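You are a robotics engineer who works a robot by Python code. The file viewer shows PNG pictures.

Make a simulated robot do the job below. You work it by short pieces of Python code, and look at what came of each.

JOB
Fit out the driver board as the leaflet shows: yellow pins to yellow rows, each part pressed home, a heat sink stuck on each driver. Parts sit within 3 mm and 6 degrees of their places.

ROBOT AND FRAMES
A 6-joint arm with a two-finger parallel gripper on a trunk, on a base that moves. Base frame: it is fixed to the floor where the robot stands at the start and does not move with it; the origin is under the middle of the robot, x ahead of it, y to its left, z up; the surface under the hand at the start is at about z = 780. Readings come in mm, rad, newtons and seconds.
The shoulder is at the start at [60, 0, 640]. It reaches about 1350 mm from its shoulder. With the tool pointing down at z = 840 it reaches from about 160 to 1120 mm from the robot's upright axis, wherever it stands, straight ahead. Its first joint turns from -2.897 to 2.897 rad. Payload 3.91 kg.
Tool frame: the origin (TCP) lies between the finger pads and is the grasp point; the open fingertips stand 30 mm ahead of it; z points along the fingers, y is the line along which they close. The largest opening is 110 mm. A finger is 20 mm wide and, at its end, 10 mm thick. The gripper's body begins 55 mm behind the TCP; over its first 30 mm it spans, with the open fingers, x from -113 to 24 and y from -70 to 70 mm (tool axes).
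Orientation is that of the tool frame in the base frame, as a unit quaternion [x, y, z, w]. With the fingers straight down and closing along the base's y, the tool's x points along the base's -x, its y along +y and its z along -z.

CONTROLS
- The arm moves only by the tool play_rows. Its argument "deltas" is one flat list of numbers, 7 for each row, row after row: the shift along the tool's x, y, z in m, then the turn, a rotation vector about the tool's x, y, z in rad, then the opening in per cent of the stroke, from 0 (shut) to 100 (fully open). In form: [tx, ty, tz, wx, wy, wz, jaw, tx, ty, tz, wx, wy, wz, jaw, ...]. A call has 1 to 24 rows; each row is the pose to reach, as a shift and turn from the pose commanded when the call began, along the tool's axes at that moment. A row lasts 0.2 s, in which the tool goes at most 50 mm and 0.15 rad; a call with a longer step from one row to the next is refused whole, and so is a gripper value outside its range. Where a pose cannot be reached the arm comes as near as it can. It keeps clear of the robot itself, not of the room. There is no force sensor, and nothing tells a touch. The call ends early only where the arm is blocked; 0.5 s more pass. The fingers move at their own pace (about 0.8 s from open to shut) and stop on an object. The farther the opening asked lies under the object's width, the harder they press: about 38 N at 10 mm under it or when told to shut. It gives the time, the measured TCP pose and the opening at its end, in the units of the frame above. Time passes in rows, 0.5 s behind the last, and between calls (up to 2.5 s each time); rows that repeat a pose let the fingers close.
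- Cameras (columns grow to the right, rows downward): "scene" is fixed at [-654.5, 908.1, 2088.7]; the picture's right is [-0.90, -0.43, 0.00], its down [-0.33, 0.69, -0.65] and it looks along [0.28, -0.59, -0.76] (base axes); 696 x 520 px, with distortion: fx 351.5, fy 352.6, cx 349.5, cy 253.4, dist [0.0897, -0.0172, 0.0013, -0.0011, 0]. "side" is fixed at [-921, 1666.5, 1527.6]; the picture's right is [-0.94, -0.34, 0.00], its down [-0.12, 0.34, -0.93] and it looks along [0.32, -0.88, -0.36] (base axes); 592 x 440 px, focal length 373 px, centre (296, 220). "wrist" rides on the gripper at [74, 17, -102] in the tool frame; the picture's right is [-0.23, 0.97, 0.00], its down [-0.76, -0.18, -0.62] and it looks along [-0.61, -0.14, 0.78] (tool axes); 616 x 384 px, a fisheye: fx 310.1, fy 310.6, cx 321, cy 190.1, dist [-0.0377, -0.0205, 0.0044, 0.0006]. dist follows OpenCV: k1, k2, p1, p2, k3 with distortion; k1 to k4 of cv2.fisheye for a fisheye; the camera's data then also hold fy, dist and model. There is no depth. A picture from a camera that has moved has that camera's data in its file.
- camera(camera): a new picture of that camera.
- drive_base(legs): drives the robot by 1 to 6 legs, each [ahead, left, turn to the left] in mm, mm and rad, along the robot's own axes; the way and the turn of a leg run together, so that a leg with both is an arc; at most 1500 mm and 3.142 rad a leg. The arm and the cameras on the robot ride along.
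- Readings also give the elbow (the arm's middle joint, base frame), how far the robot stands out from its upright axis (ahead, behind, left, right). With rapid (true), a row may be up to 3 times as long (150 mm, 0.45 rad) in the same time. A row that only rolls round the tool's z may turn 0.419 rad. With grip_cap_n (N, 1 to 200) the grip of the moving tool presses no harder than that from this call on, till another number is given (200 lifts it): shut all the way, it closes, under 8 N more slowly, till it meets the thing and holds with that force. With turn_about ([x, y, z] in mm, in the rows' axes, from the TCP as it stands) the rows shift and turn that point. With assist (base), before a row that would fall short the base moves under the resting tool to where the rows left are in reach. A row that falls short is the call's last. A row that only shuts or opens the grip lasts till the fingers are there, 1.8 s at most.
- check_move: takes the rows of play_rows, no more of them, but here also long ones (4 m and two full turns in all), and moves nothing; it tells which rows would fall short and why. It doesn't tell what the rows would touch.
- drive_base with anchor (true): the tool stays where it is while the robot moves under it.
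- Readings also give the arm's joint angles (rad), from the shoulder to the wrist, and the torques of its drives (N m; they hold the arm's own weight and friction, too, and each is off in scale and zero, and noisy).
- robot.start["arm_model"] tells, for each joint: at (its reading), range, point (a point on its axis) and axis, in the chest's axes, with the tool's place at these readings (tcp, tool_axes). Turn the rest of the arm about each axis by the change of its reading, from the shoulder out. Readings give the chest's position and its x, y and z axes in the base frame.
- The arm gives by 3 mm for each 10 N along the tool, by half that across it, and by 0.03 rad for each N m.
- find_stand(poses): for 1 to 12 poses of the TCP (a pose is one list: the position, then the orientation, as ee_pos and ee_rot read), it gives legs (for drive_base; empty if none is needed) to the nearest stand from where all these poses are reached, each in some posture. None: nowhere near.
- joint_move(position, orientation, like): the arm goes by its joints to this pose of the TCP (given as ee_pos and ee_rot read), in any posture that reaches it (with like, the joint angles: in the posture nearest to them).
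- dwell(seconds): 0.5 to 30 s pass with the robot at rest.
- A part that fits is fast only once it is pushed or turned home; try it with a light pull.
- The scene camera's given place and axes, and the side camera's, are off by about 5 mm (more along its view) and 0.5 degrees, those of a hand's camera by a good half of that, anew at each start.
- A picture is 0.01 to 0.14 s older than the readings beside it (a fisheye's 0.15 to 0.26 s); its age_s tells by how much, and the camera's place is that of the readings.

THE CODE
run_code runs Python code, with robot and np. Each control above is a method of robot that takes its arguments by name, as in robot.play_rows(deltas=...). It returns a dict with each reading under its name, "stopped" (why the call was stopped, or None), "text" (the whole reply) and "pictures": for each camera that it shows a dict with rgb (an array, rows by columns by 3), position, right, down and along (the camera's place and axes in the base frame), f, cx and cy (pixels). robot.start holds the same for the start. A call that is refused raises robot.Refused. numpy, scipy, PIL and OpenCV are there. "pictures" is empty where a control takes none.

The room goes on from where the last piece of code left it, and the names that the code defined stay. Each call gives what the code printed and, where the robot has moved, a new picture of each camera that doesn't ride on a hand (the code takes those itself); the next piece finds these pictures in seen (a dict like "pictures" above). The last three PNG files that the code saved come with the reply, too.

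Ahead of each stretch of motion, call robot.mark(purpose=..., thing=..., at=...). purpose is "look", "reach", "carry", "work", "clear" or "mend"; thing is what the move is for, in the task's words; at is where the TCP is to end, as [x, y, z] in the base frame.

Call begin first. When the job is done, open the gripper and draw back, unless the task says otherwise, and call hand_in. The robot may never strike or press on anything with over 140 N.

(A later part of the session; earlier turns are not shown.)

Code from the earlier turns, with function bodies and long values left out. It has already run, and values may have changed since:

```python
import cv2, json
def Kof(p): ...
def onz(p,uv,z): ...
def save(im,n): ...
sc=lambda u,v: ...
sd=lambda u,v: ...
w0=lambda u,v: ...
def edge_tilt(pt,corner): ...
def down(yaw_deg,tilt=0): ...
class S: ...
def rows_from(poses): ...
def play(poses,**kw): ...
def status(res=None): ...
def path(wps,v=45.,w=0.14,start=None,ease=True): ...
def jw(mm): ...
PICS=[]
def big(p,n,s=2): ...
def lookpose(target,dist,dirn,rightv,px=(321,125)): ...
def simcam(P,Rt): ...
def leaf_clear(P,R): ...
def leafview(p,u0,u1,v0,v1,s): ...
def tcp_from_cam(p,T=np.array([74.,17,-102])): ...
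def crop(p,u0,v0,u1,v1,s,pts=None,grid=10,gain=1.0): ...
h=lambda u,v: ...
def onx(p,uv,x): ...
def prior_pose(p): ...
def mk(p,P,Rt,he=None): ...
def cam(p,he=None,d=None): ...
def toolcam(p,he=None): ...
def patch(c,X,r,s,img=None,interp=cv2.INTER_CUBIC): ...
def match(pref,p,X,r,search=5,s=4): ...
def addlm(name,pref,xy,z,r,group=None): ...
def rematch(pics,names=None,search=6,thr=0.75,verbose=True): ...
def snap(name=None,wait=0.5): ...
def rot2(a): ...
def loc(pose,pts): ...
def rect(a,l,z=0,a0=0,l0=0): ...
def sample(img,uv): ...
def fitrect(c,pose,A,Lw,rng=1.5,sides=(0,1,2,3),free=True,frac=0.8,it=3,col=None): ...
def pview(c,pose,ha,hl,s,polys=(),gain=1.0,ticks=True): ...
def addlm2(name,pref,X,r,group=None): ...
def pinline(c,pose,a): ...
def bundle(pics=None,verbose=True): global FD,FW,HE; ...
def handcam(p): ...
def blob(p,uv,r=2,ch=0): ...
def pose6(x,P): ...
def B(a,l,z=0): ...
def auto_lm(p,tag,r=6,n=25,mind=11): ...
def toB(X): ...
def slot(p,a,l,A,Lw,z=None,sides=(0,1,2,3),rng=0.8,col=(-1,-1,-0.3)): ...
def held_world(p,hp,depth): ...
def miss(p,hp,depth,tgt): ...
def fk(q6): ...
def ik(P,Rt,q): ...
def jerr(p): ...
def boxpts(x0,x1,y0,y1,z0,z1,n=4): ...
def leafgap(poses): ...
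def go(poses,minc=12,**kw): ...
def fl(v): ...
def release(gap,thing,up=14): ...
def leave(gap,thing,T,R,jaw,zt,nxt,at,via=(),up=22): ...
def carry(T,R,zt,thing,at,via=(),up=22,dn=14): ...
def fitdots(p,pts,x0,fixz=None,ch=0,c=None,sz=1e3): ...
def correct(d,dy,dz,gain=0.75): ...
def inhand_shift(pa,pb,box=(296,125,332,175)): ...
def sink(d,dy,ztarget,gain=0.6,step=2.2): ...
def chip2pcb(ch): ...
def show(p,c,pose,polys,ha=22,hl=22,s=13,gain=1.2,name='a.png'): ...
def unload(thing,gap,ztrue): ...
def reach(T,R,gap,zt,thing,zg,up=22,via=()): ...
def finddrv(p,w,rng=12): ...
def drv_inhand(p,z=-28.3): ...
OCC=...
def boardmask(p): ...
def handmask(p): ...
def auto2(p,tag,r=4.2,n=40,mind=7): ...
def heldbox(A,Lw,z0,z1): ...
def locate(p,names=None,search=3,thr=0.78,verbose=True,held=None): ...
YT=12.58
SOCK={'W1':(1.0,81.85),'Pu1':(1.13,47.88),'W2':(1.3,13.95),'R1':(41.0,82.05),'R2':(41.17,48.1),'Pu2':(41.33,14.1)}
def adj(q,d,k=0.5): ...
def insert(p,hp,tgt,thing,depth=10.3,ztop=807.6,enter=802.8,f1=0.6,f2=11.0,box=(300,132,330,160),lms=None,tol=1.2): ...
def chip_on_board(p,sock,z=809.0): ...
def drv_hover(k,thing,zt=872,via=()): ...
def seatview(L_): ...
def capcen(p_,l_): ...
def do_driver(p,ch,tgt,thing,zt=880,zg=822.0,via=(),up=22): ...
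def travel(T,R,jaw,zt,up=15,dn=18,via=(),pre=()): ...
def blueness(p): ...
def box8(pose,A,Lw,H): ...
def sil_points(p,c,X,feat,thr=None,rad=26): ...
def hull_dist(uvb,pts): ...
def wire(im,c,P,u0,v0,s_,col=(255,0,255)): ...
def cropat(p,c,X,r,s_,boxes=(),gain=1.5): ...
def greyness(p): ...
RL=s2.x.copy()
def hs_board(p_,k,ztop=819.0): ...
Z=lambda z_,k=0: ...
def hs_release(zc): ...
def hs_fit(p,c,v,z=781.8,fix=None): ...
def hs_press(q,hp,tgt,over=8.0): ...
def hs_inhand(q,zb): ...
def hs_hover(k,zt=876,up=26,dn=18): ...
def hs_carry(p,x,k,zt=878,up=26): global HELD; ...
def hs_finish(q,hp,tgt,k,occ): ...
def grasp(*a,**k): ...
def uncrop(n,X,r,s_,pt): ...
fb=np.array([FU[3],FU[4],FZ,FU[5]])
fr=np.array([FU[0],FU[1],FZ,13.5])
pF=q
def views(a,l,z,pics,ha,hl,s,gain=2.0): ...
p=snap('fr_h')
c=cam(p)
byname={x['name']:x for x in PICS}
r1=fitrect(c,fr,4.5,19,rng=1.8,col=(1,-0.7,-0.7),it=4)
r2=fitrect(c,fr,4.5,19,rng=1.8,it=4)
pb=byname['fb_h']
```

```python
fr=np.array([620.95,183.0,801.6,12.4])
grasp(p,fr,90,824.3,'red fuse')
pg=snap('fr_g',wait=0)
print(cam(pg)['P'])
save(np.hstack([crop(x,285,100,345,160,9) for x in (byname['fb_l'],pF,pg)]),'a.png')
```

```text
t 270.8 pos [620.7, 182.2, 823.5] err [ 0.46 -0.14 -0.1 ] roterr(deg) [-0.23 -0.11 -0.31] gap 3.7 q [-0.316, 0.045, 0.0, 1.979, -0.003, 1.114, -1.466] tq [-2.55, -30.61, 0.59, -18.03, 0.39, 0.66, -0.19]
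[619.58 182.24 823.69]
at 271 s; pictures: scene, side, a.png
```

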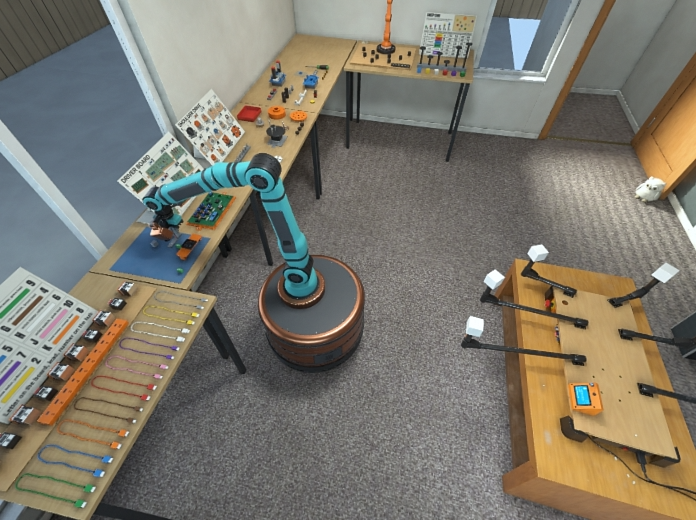

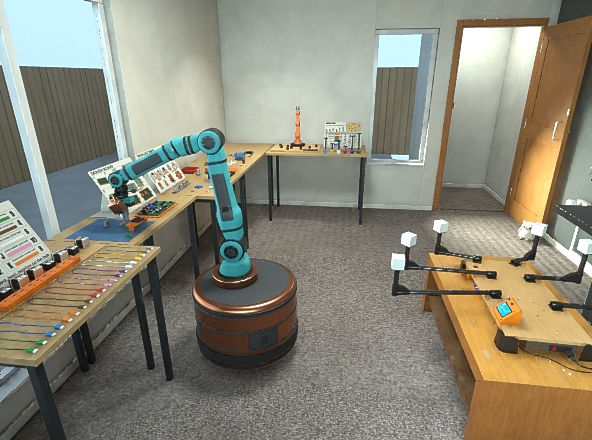

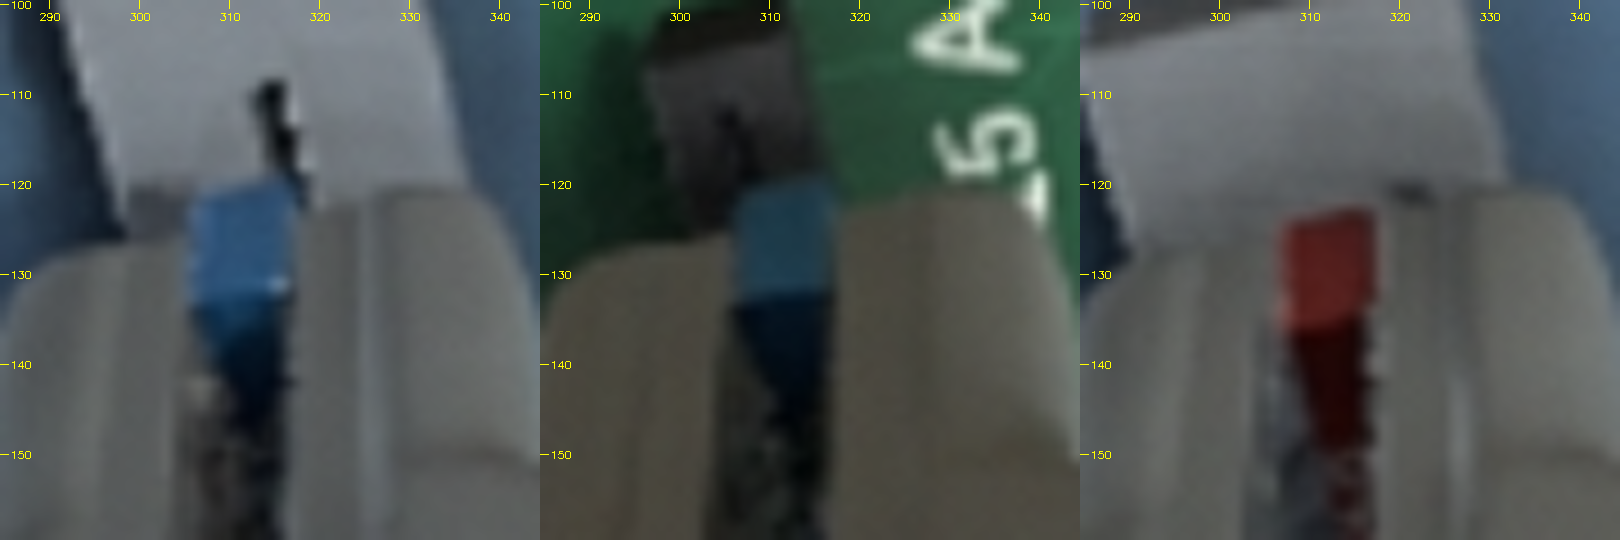

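```python
def edge_v(p,u0,u1,v0,v1,ch=None):
    im=p['rgb'].astype(np.float32)[v0:v1,u0:u1].mean(1)
    pr=cv2.resize(im[:,None,:],(1,(v1-v0)*10),interpolation=cv2.INTER_CUBIC)[:,0]
    g=np.linalg.norm(np.gradient(pr,axis=0),axis=1); j=g.argmax(); return v0+(j+.5)/10-.5
for nm,x,u0,u1 in (('blue',pF,308,315),('blue_l',byname['fb_l'],308,314),('red',pg,309,316)):
    vt=edge_v(x,u0,u1,128,141); vb=edge_v(x,u0,u1,116,127); hc=handcam(x); u=(u0+u1-1)/2
    print(nm,vt,vb,onz(hc,np.array([[u,vt]]),-22.2),onz(hc,np.array([[u,vb]]),-34.2))
print(S.gz)
```

```text
blue 131.95 119.95 [[-10.01   0.06 -22.2 ]] [[-10.13  -0.22 -34.2 ]]
blue_l 132.05 120.05 [[-10.01  -0.16 -22.2 ]] [[-10.13  -0.46 -34.2 ]]
red 135.95 123.05 [[ -7.99   0.02 -22.2 ]] [[ -8.45  -0.15 -34.2 ]]
823.5
at 271 s; pictures: none, as the robot has not moved
```

```python
hp=(1.25,0.0,-21.9,0.0); tgt=(47.7,-46.7,YT+90)
X=B(tgt[0],tgt[1]); T=np.r_[X[:2]-rot2(tgt[2])@np.array(hp[:2])+np.array([2.8,-0.8]),847.5]
pp=travel(T,down(tgt[2]),S.jaw,873,up=24,dn=16)
print(np.array([x[0] for x in pp]).round(1), leafgap(pp))
```

```text
[[620.3 181.9 835.1]
 [622.9 164.4 860.4]
 [628.4 126.3 872.8]
 [634.6  83.8 873. ]
 [640.7  42.1 873. ]
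 [646.9  -0.5 873. ]
 [653.  -42.4 872.4]
 [658.  -76.2 866. ]
 [659.6 -87.5 853.7]
 [659.6 -87.5 847.5]] 46.25995464267814
at 271 s; pictures: none, as the robot has not moved
```

```python
robot.mark(purpose='carry',thing='red fuse',at=fl(T))
go(travel(T,down(tgt[2]),S.jaw,873,up=30,dn=16))
pR=snap('fr_s'); locate(pR); status(); miss(pR,hp,18.5,tgt)
x=pR; u0,u1=309,316
vt=edge_v(x,u0,u1,128,141); vb=edge_v(x,u0,u1,119,127); hc=handcam(x); u=(u0+u1-1)/2
print(vt,vb,onz(hc,np.array([[u,vt]]),-21.9),onz(hc,np.array([[u,vb]]),-33.9), inhand_shift(pg,pR,(305,120,321,142)))
big(pR,'a.png'); save(np.hstack([crop(x,280,90,350,160,9) for x in (pg,pR)]),'b.png')
```

```text
locate fr_s 59 rms 0.25 [('c5', [-0.7, 0.1]), ('c13', [0.3, 0.6]), ('c16', [0.2, 0.6]), ('e18', [-0.2, 1.7]), ('e19', [-0.0, -0.7]), ('e21', [0.0, -0.7]), ('e23', [-0.2, -0.9])] d [-0.98 -0.67 -0.64] true-cmd [-1.12 -1.77  0.27] [-0.13 -0.07  0.1 ]
t 274.2 pos [659.6, -89.0, 848.2] err [-0.03 -1.51  0.7 ] roterr(deg) [-0.07 -0.09  0.08] gap 3.7 q [0.147, 0.059, 0.0, 1.918, -0.002, 1.161, -1.939] tq [-1.56, -30.58, 0.57, -20.17, 0.47, -0.14, -0.17]
miss (board a,l) [-1.12  2.97] yaw -0.10 pin z 807.37 tilt [-0.13 -0.07]
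134.95 122.95 [[ -8.63   0.18 -21.9 ]] [[ -8.64  -0.1  -33.9 ]] [-1.53  9.98  0.72]
at 274 s; pictures: scene, side, a.png, b.png
```

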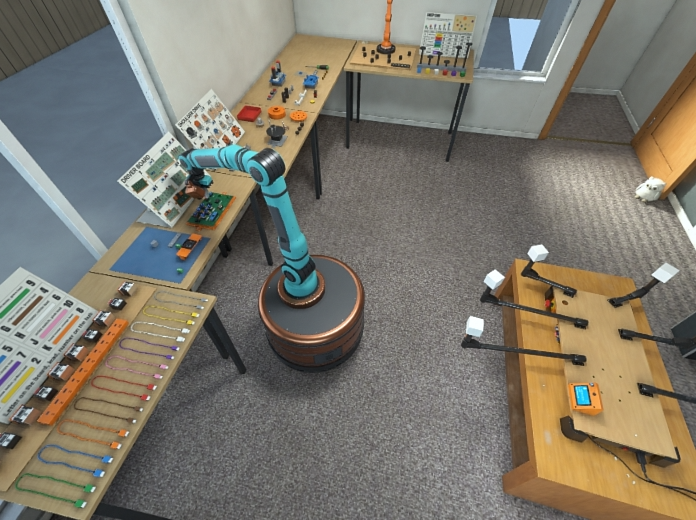

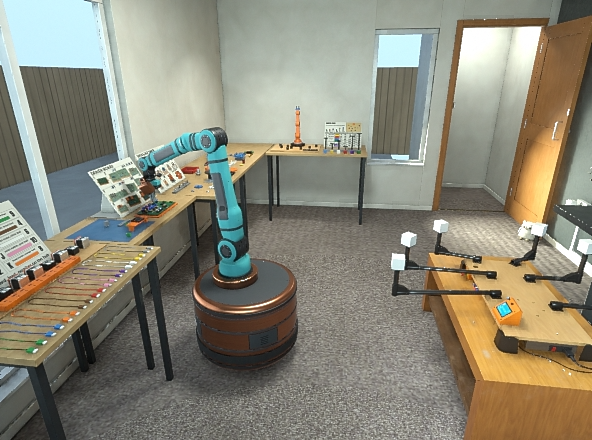

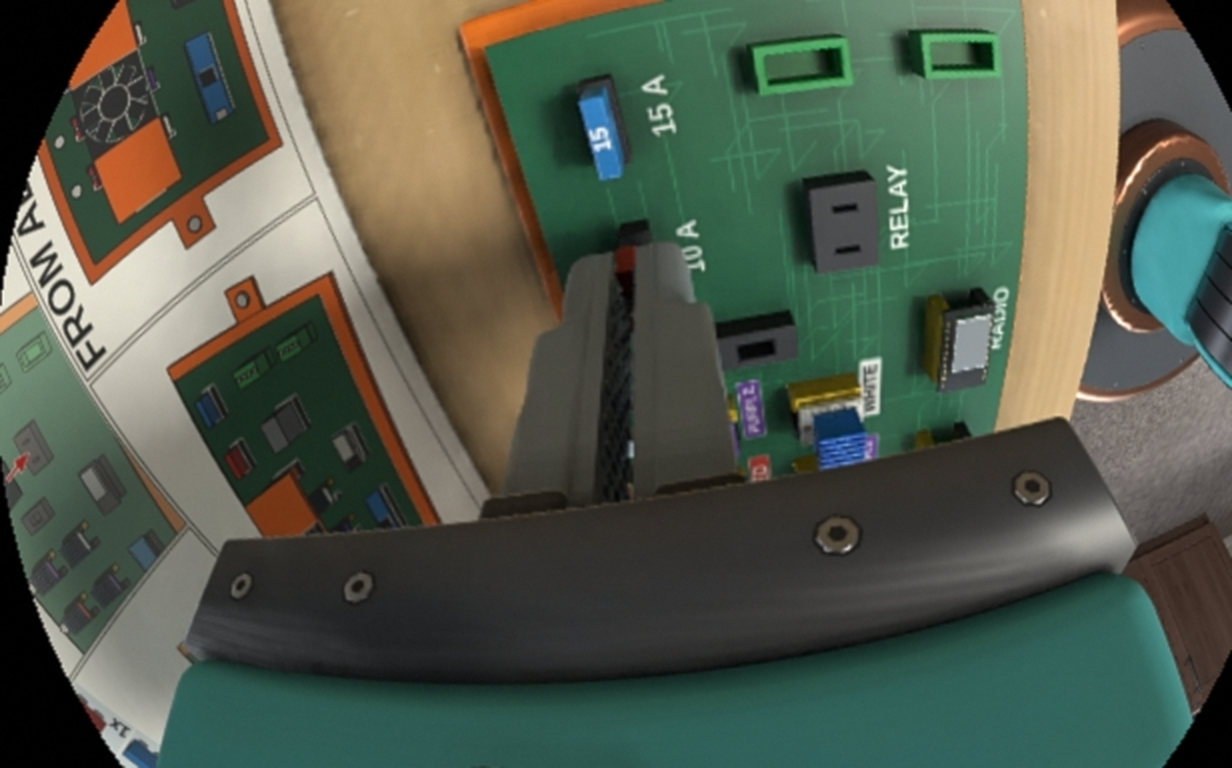

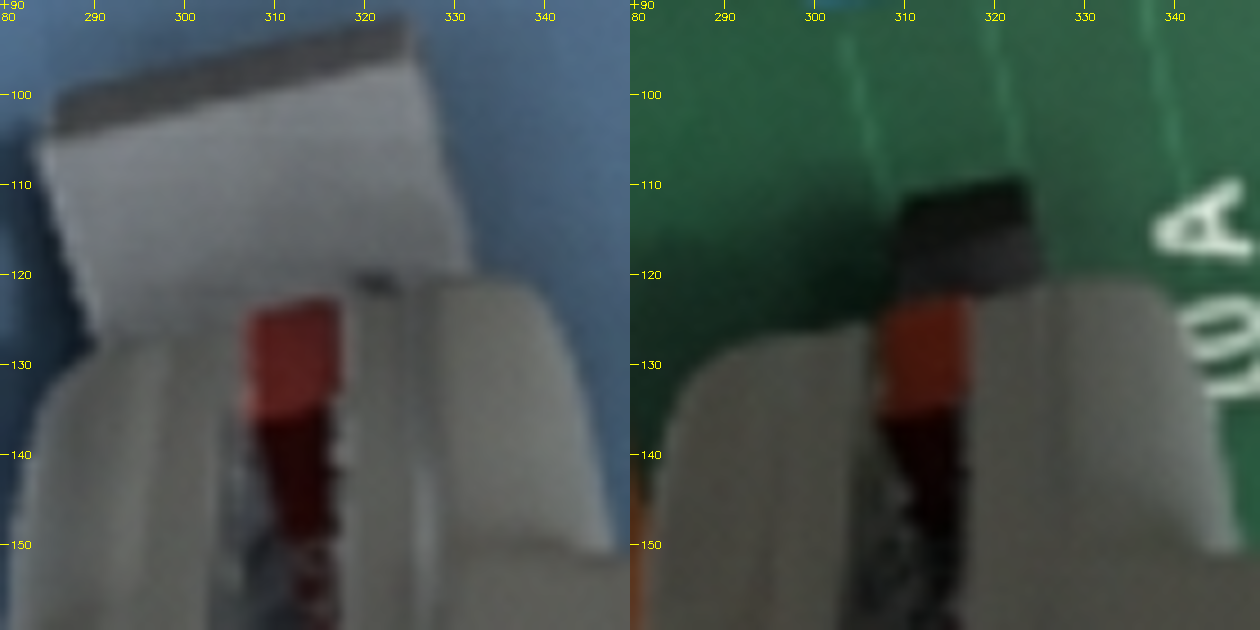

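```python
hp=(1.05,0.0,-21.9,0.0); tgt=(47.65,-46.8,YT+90)
ok=insert(pR,hp,tgt,'red fuse',depth=18.5,ztop=815.4,enter=802.5,box=(304,123,320,142),tol=0.9)
print(ok,S.p)
save(np.hstack([crop(x,275,85,355,165,6) for x in PICS[-3:]]),'a.png')
```

```text
miss (board a,l) [-1.17  3.07] yaw -0.10 pin z 807.37 tilt [-0.13 -0.07]
locate red fuse_c 64 rms 0.23 [('c13', [0.5, 0.5]), ('e17', [0.1, -0.7]), ('e18', [-0.2, 1.6]), ('e23', [-0.1, -1.0])] d [-0.62  0.19 -0.09] true-cmd [-1.25  0.09  0.88] [-0.05 -0.05  0.2 ]
miss (board a,l) [ 0.32 -1.13] yaw -0.13 pin z 805.75 tilt [-0.05 -0.05]
locate red fuse_c 67 rms 0.18 [('c13', [0.3, 0.7]), ('e17', [0.1, -1.0]), ('e19', [-0.0, -0.5]), ('e23', [-0.1, -1.0])] d [-0.02  0.01 -0.66] true-cmd [-1.23  0.49  1.14] [ 0.05 -0.1  -0.23]
miss (board a,l) [ 0.3 -0.6] yaw 0.39 pin z 805.70 tilt [ 0.05 -0.1 ]
locate red fuse_i 60 rms 0.26 [('c13', [0.4, 0.6]), ('e1', [0.6, -0.1]), ('e18', [-0.2, 1.8]), ('e20', [-0.0, 0.6]), ('e21', [0.4, 0.8]), ('e23', [-0.2, -1.0])] d [-0.85 -0.4   0.  ] true-cmd [-0.94  0.39  4.7 ] [0.03 0.1  0.01]
miss (board a,l) [ 0.21 -0.13] yaw -0.09 pin z 802.20 tilt [0.03 0.1 ]
slip px [0.34 0.39 0.92] TCP z 842.60
locate red fuse_p 66 rms 0.24 [('c13', [0.1, 0.6]), ('e17', [0.1, -0.7]), ('e18', [-0.2, 1.4]), ('e19', [-0.1, -1.1]), ('e21', [0.4, 0.8]), ('e23', [-0.1, -1.1])] d [-0.11  0.11  0.07] true-cmd [-0.85  0.27 11.63] [0.08 0.05 0.03]
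miss (board a,l) [ 0.11 -0.02] yaw -0.11 pin z 797.53 tilt [0.08 0.05]
slip px [0.18 0.19 0.97] TCP z 837.93 top z 816.03
t 279.5 pos [657.1, -86.7, 838.1] err [-0.44  0.23 11.8 ] roterr(deg) [0.   0.   0.01] gap 3.7 q [0.145, 0.066, 0.0, 1.932, 0.0, 1.143, -1.937] tq [-2.0, -9.25, 0.64, -5.09, 0.37, -1.07, -0.13]
True [657.54 -86.93 826.3 ]
at 280 s; pictures: scene, side, a.png
```

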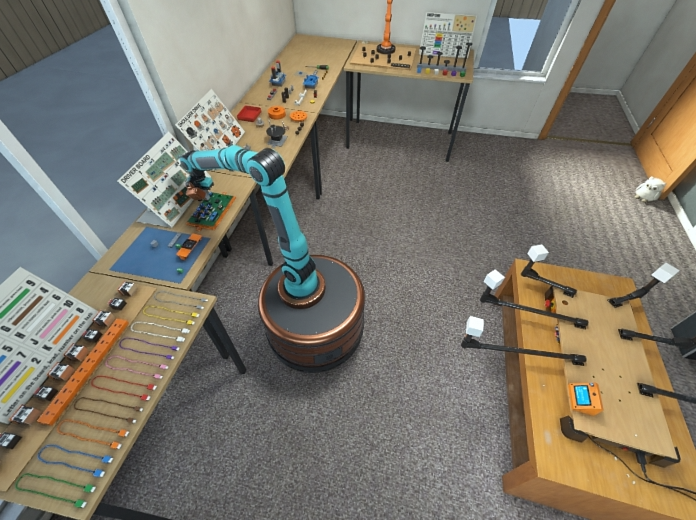

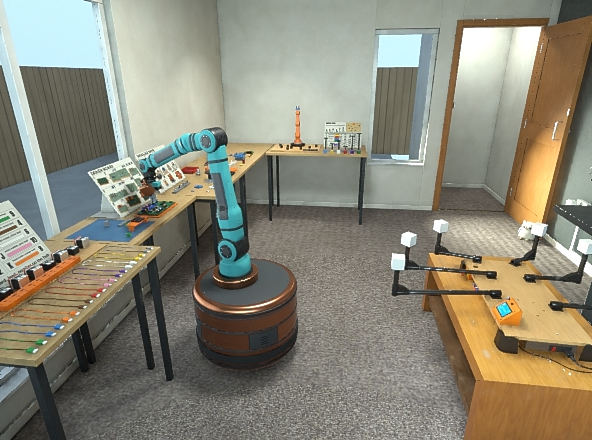

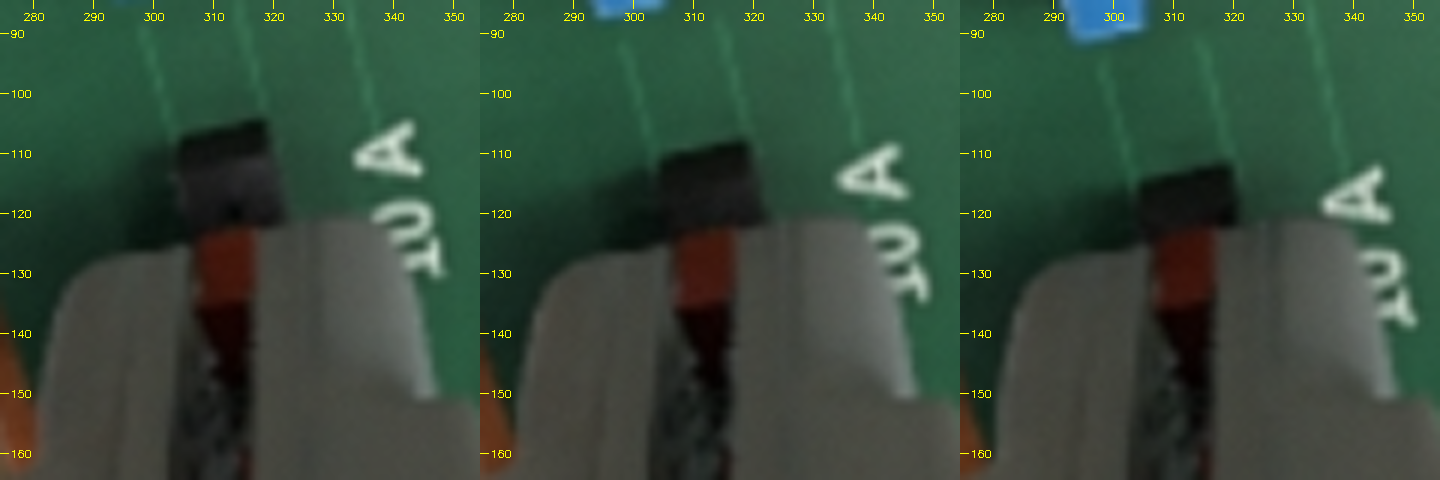

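```python
OCC['f10'][4]=21
print(RL)
unload('red fuse',14,837.9)
reach([667.0,272.8,856],down(3+90),30,868,'relay',828,up=20)
p=snap('rl_h'); status()
big(p,'a.png')
```

```text
[667.02 272.81   3.49  15.88  22.96  24.68 788.45]
t 284.5 pos [667.8, 274.1, 856.0] err [0.8 1.3 0. ] roterr(deg) [-0.    0.16 -0.25] gap 29.9 q [-0.424, 0.155, 0.0, 1.785, 0.002, 1.201, -1.196] tq [-1.6, -36.99, 0.65, -20.59, 0.29, -0.16, -0.15]
at 284 s; pictures: scene, side, a.png
```

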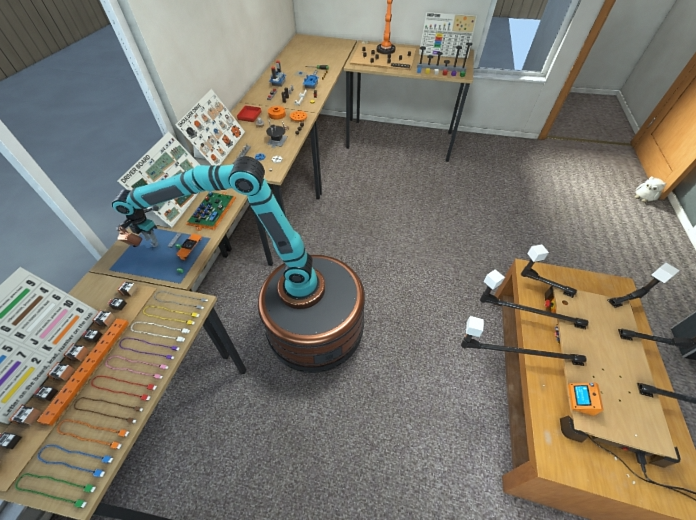

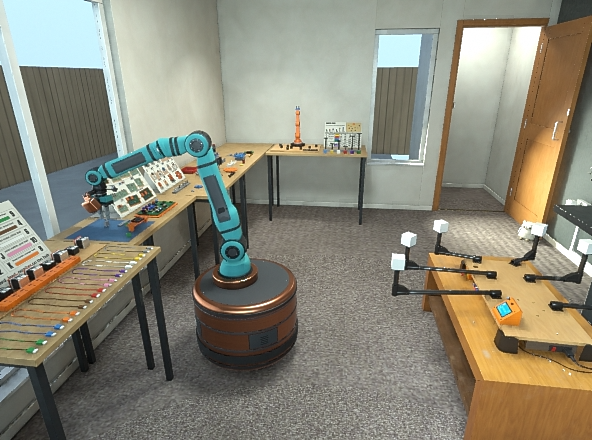

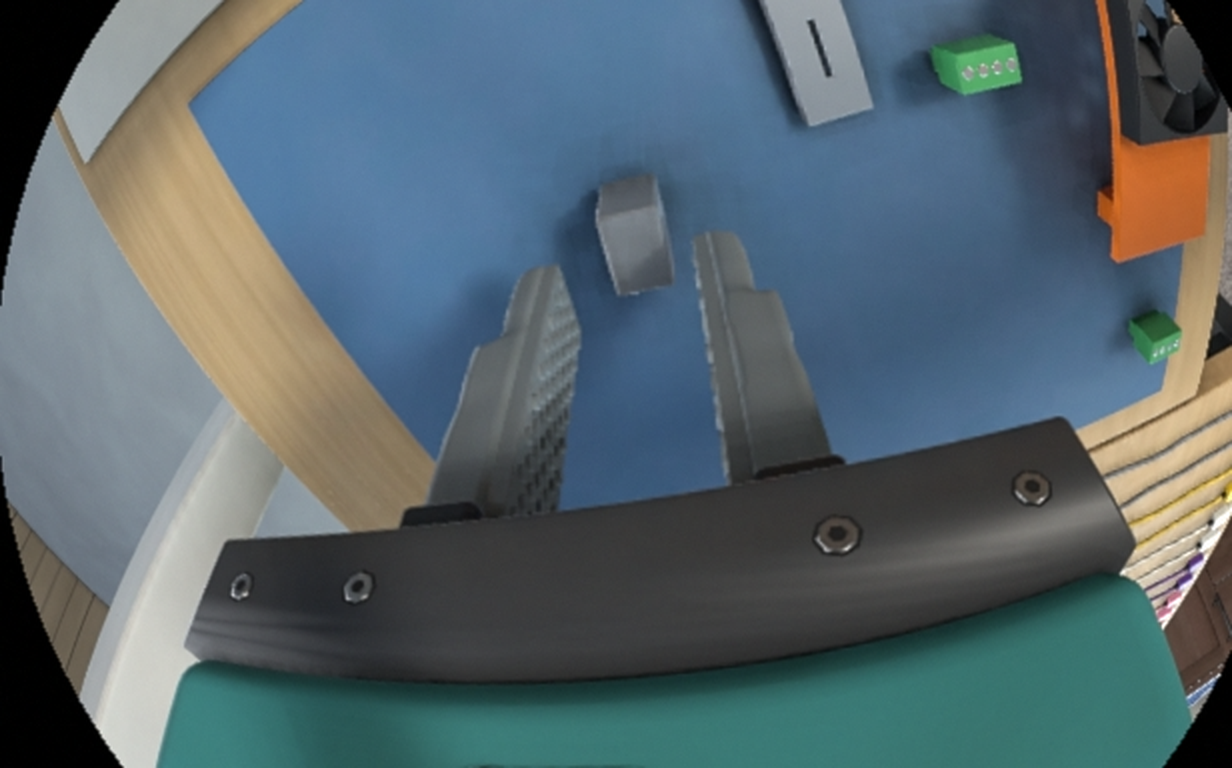

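```python
c=cam(p); print(c['P'], c['P']-S.p)
rl=np.array([667.02,272.81,813.1,3.3])
r1=fitrect(c,rl,15.5,22.5,rng=2.0,it=4); print(r1)
r2=fitrect(c,r1[0],15.5,22.5,rng=1.0,it=3,free=True); print(r2)
save(pview(c,r2[0],18,26,16,[loc(r2[0],rect(*r2[1])),(loc(r2[0],rect(*r2[1],-24.7)),(255,255,0))],gain=1.3),'a.png')
save(crop(p,285,75,350,160,10),'b.png')
```

```text
[667.84 274.69 856.13] [0.84 1.89 0.13]
(array([666.9 , 272.69, 813.1 ,   2.83]), array([15.4 , 23.25]), 0.05758408181658145)
(array([666.88, 272.69, 813.1 ,   2.76]), array([15.46, 23.24]), 0.03190833194534745)
at 284 s; pictures: a.png, b.png
```

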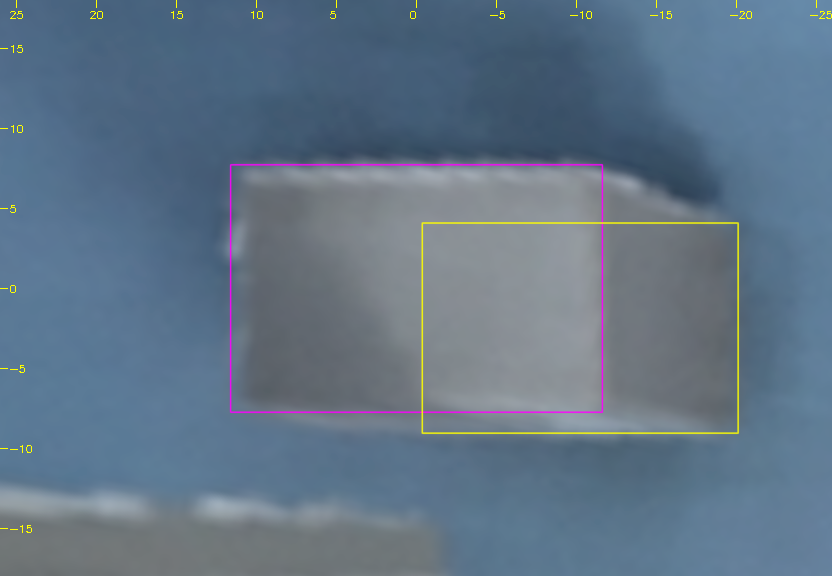

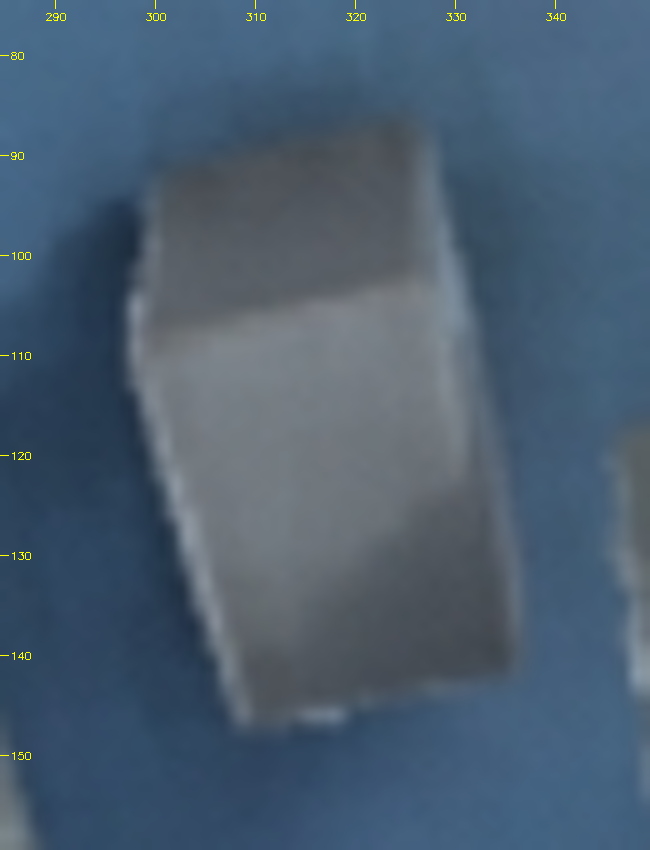

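```python
rl=np.array([666.88,272.69,813.1,2.8])
grasp(p,rl,90,828.0,'relay')
pg=snap('rl_g',wait=0); print(cam(pg)['P'])
hc=handcam(pg); zt_=813.1-cam(pg)['P'][2]
h0=np.array([0,0,zt_,0.]); 
save(crop(pg,270,95,360,185,9),'a.png')
save(pview(hc,h0,24,16,16,[loc(h0,rect(23.2,15.5)),(loc(h0,rect(23.2,15.5,-24.7)),(255,255,0))],gain=1.3),'b.png')
```

```text
t 285.9 pos [666.4, 272.9, 827.5] err [-0.06  1.16  0.2 ] roterr(deg) [-0.    0.16  0.04] gap 14.5 q [-0.421, 0.168, 0.0, 1.824, 0.0, 1.15, -1.199] tq [-1.09, -36.36, 0.78, -20.0, 0.39, -0.2, -0.18]
[666.65 272.77 827.35]
at 286 s; pictures: scene, side, a.png, b.png
```

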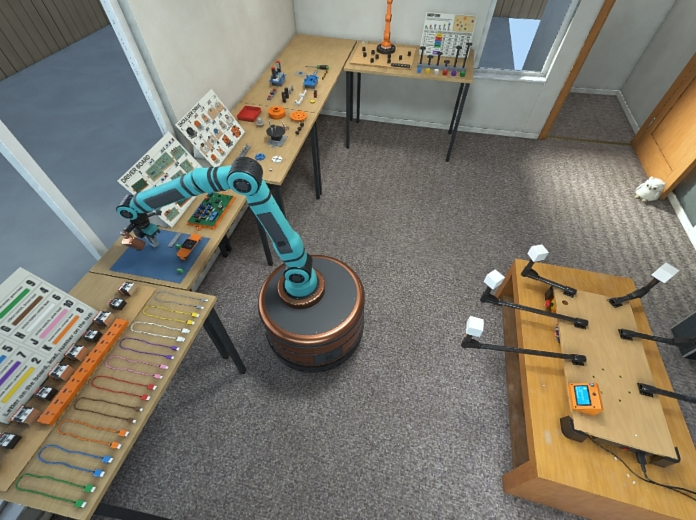

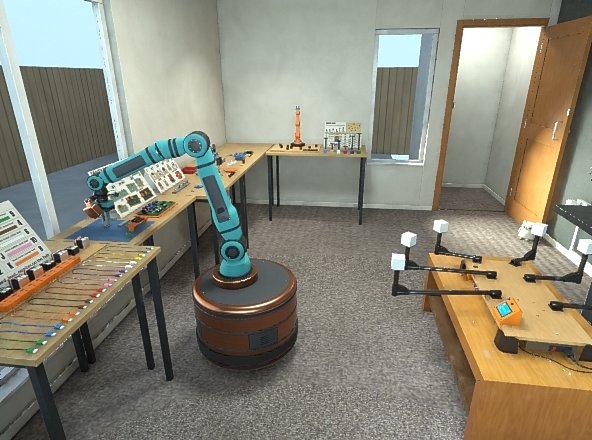

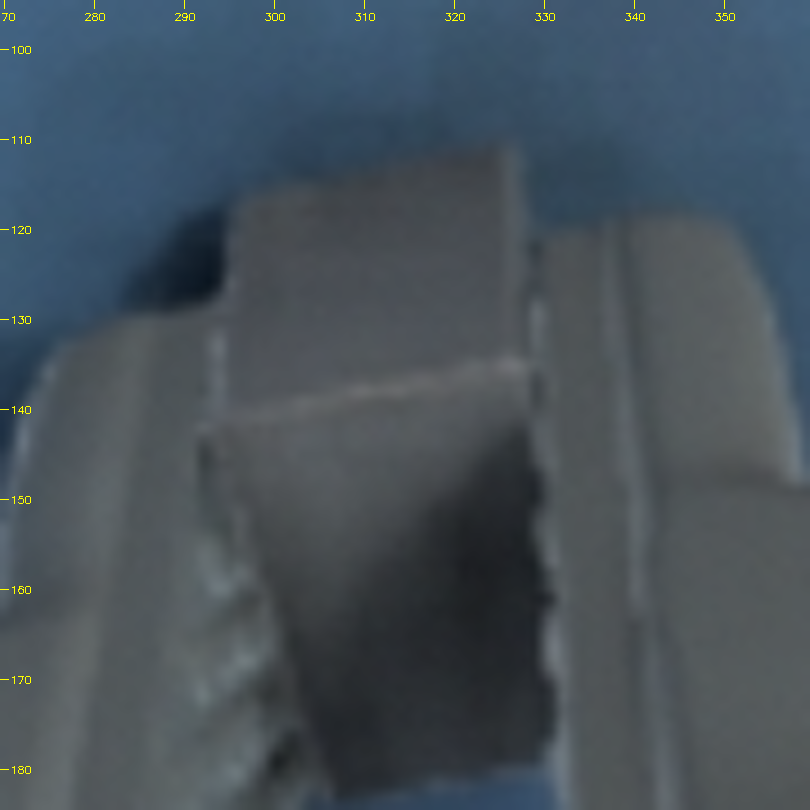

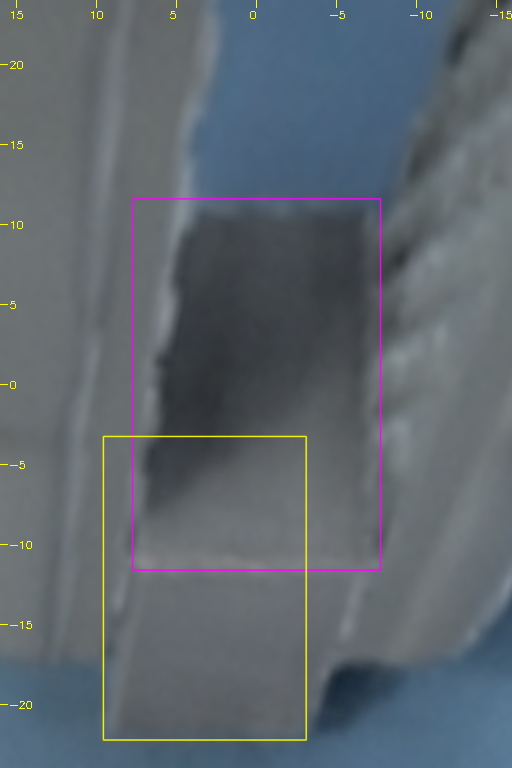

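```python
hp=(-0.15,0.0,-14.25,0.0); tgt=(SOCK['relay'][0],SOCK['relay'][1],YT+90); print(tgt)
HELD=heldbox(25,17,-13,-47)
X=B(tgt[0],tgt[1]); T=np.r_[X[:2]-rot2(tgt[2])@np.array(hp[:2])+np.array([1.3,0.8]),852.3]
pp=travel(T,down(tgt[2]),S.jaw,878,up=22,dn=16)
print(np.array([x[0] for x in pp]).round(1), leafgap(pp))
robot.mark(purpose='carry',thing='relay',at=fl(T)); go(pp)
pL=snap('rl_s'); locate(pL); status(); miss(pL,hp,31.2,tgt)
hc=handcam(pL); h0=np.array([hp[0],0,hp[2],0.])
print(fitrect(hc,h0,22.3,15.5,rng=1.3,sides=(0,2),frac=0.5), fitrect(handcam(pg),h0,22.3,15.5,rng=1.3,sides=(0,2),frac=0.5))
big(pL,'a.png'); save(np.hstack([crop(x,275,85,355,190,8) for x in (pg,pL)]),'b.png')
```

```text
(-6.4, -49.05, 102.58)
[[666.3 270.9 839.2]
 [663.  250.6 866.2]
 [656.5 211.5 878. ]
 [649.4 167.9 878. ]
 [642.2 124.4 878. ]
 [635.   80.9 878. ]
 [627.7  36.5 878. ]
 [620.5  -7.  878. ]
 [613.4 -50.  877.6]
 [607.6 -85.5 871.5]
 [605.5 -98.3 858.7]
 [605.5 -98.3 852.3]] 32.452513788278935
locate rl_s 42 rms 0.25 [('c3', [-0.4, -0.5]), ('e4', [-0.6, 0.1]), ('e8', [-0.7, 0.4]), ('e18', [-0.0, 1.4]), ('e20', [-0.0, 0.5])] d [ 0.16 -0.57  0.5 ] true-cmd [-0.01 -0.84 -0.5 ] [ 0.27  0.1  -0.23]
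t 289.9 pos [606.1, -99.3, 851.3] err [ 0.64 -0.96 -1.  ] roterr(deg) [ 0.25 -0.05 -0.24] gap 14.5 q [0.182, -0.024, 0.0, 2.004, 0.005, 1.161, -1.97] tq [-1.68, -25.22, 0.52, -20.09, 0.35, 0.01, -0.16]
miss (board a,l) [-1.22  0.09] yaw 0.23 pin z 806.35 tilt [0.27 0.1 ]
(array([  0.41,  -0.  , -14.25,  -0.55]), array([22.61, 15.5 ]), 0.03164783663259565) (array([ -0.53,  -0.  , -14.25,   0.53]), array([22.48, 15.5 ]), 0.04080395502830783)
at 290 s; pictures: scene, side, a.png, b.png
```

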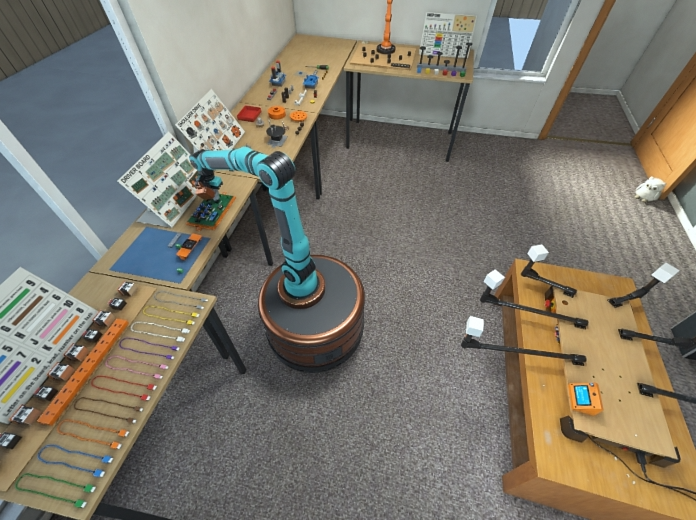

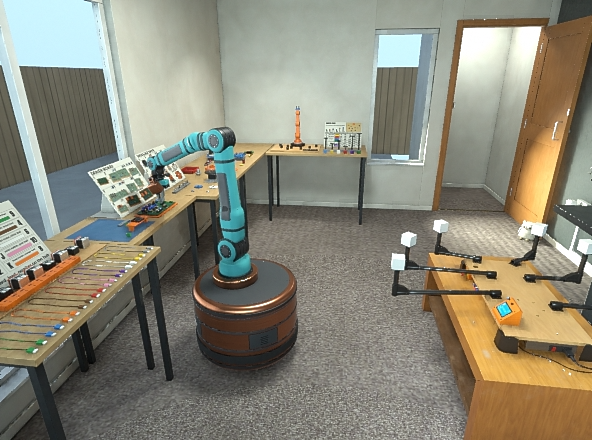

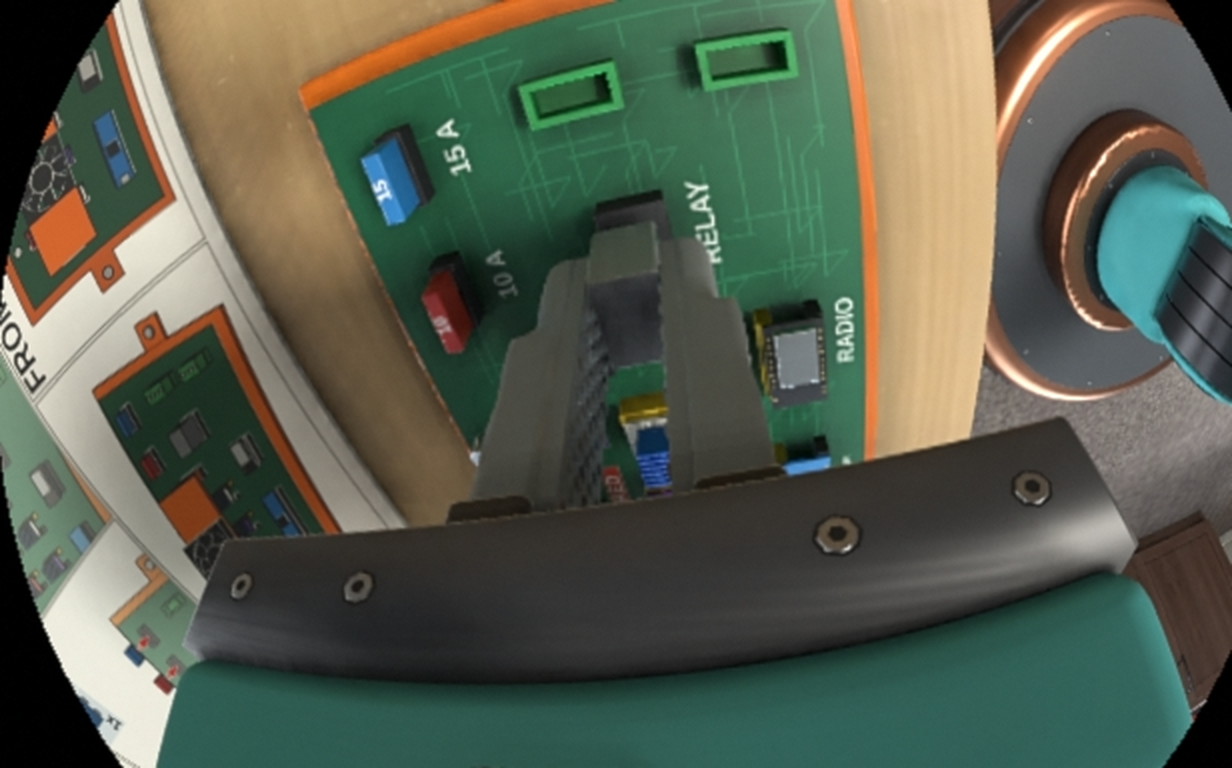

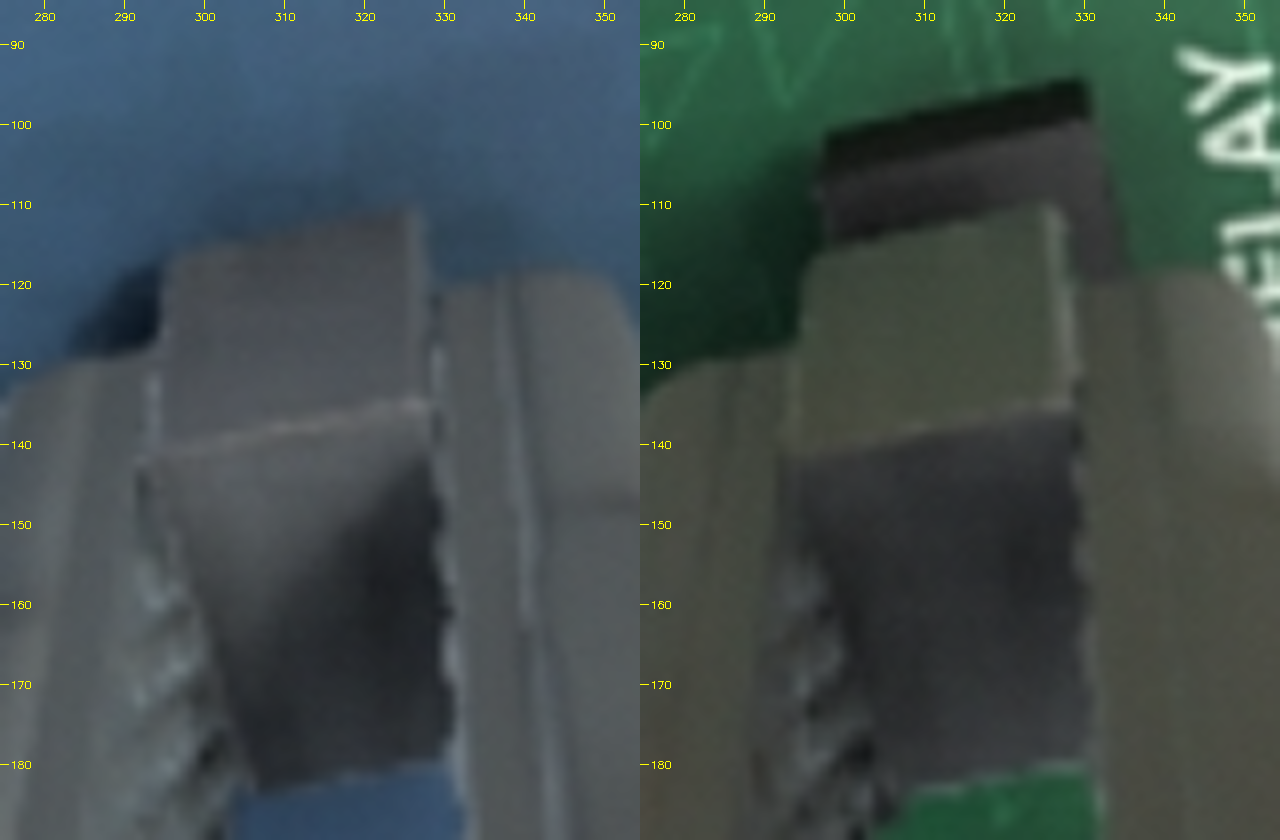

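```python
byname={x['name']:x for x in PICS}
ims=[]
for n in ['fb_s','blue fuse_p','fr_s','red fuse_p']:
    c=cam(byname[n]); ps=np.r_[B(-6.4,-49.05,803.5),YT]
    r=fitrect(c,ps,18.5,25,rng=1.5,it=3); print(n,toB(r[0][:3]),r[0][3],r[1],r[2])
    ims.append(pview(c,ps,14,16,12,[loc(ps,rect(6.5,1.6,0,0,6)),loc(ps,rect(6.5,1.6,0,0,-6)),(loc(r[0],rect(*r[1])),(255,255,0))],gain=1.8))
save(np.hstack(ims),'a.png')
```

```text
fb_s [ -6.25 -49.54 803.5 ] 13.025325901669243 [17.56 24.28] 0.09213880176901906
blue fuse_p [ -6.43 -49.52 803.5 ] 12.626675062391467 [17.99 24.38] 0.05258764016030269
fr_s [ -6.49 -49.32 803.5 ] 12.910084605030079 [17.99 24.49] 0.05993496684975778
red fuse_p [ -6.39 -49.36 803.5 ] 13.056983119371399 [17.86 24.48] 0.05828159555539594
at 290 s; pictures: a.png
```

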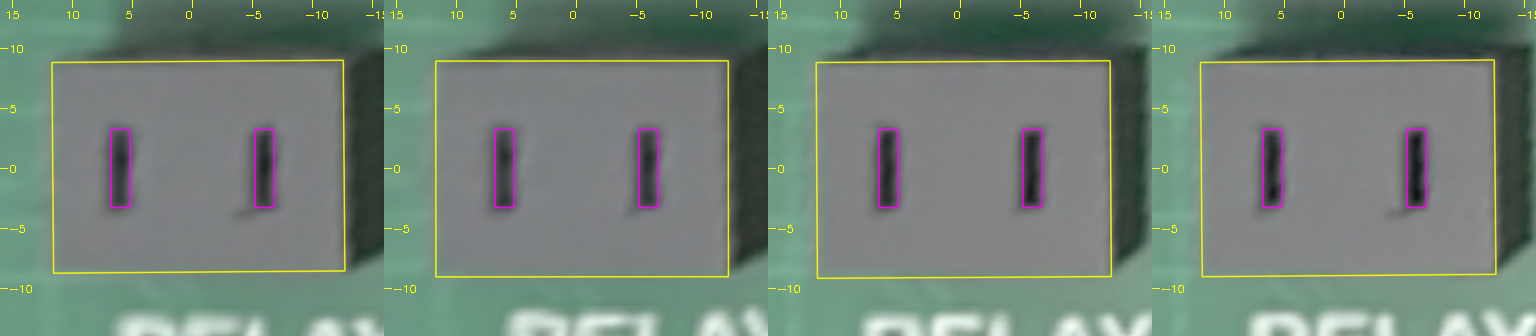

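```python
hp=(-0.05,0.0,-14.25,0.0); tgt=(-6.45,-49.1,YT+90)
ok=insert(pL,hp,tgt,'relay',depth=31.2,ztop=828.2,enter=802.7,box=(297,126,327,150),tol=1.3)
print(ok,S.p)
save(np.hstack([crop(x,275,85,355,190,6) for x in PICS[-3:]]),'a.png')
```

```text
miss (board a,l) [-1.27 -0.06] yaw 0.23 pin z 806.35 tilt [0.27 0.1 ]
locate relay_i 42 rms 0.27 [('c1', [0.1, 0.8]), ('e4', [-0.5, 0.0]), ('e8', [-0.9, 0.4]), ('e19', [-0.2, -0.9]), ('e22', [-0.5, 0.2]), ('e23', [-0.2, -1.0]), ('e24', [-0.3, -0.5])] d [-0.56 -0.24  0.25] true-cmd [-0.53 -0.6   4.55] [ 0.11 -0.09  0.15]
miss (board a,l) [0.29 0.16] yaw -0.29 pin z 802.16 tilt [ 0.11 -0.09]
slip px [0.7  0.41 0.97] TCP z 847.60
locate relay_p 40 rms 0.24 [('b17', [0.6, -0.5]), ('c3', [-0.5, -0.3]), ('e9', [-0.1, -0.6]), ('e19', [-0.3, -1.1]), ('e23', [-0.3, -0.7])] d [ 0.25 -0.16  0.13] true-cmd [-0.48 -0.49 12.06] [-0.03 -0.05  0.11]
miss (board a,l) [0.28 0.17] yaw -0.25 pin z 798.06 tilt [-0.03 -0.05]
slip px [0.59 0.26 0.98] TCP z 843.51 top z 829.26
t 293.1 pos [603.9, -100.3, 844.0] err [-0.45 -1.29 12.55] roterr(deg) [ 0.02 -0.16 -0.06] gap 14.5 q [0.18, -0.021, 0.0, 2.018, -0.002, 1.141, -1.974] tq [-3.83, -8.47, 0.62, -5.34, 1.3, -0.1, -0.17]
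True [604.35 -99.01 831.45]
at 293 s; pictures: scene, side, a.png
```

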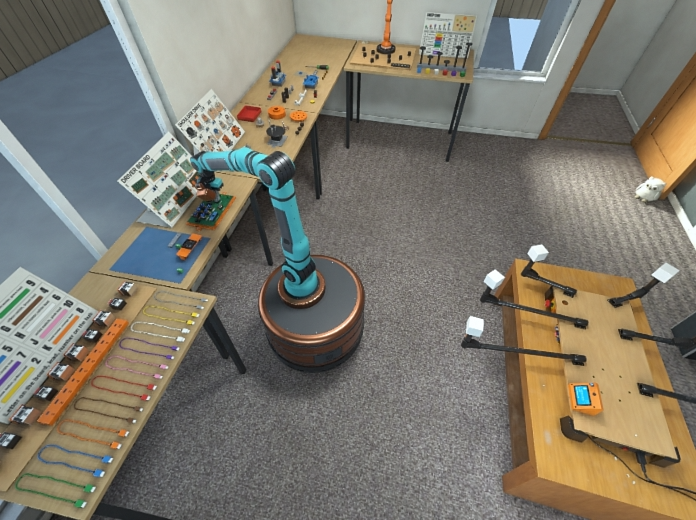

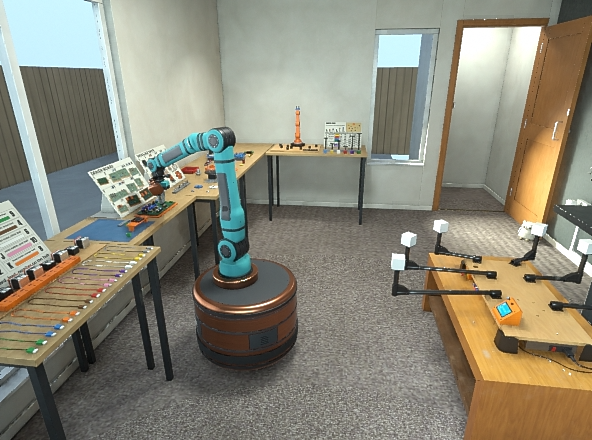

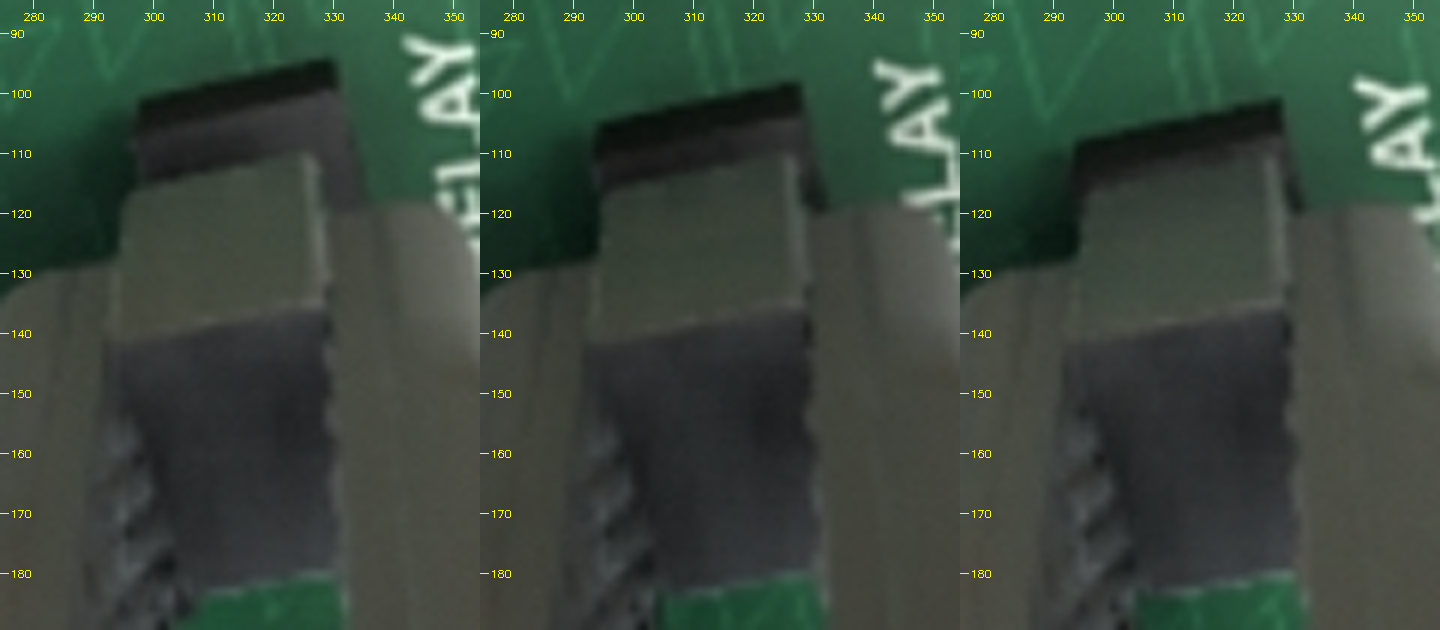

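```python
robot.mark(purpose='work',thing='relay',at=fl(np.r_[S.p[:2],842.5]))
sink(np.zeros(2),0,S.p[2]-4.0,gain=0.,step=2.0)
q=snap('relay_p2'); locate(q); d,dy,z=miss(q,hp,31.2,tgt); print('slip px',inhand_shift(pL,q,(297,126,327,150)),'TCP z %.2f'%cam(q)['P'][2]); status()
save(np.hstack([crop(x,280,92,345,150,11) for x in PICS[-2:]]),'a.png')
```

```text
locate relay_p2 40 rms 0.24 [('b17', [0.6, -0.6]), ('c3', [-0.6, -0.4]), ('e4', [-0.6, -0.0]), ('e8', [-0.7, 0.3]), ('e9', [-0.1, -0.6]), ('e19', [-0.2, -0.8]), ('e22', [-0.7, 0.3])] d [-0.01 -0.14 -0.15] true-cmd [-0.73 -0.41 15.98] [-0.11 -0.44  0.1 ]
miss (board a,l) [0.22 0.16] yaw -0.23 pin z 797.98 tilt [-0.11 -0.44]
slip px [0.48 0.22 0.98] TCP z 843.43
t 294.2 pos [603.6, -100.3, 843.9] err [-0.75 -1.29 16.45] roterr(deg) [-0.18 -0.59  0.03] gap 14.5 q [0.182, -0.023, 0.0, 2.019, 0.0, 1.134, -1.976] tq [-3.0, -2.58, 0.22, 2.0, 0.82, 0.86, -0.18]
at 294 s; pictures: scene, side, a.png
```

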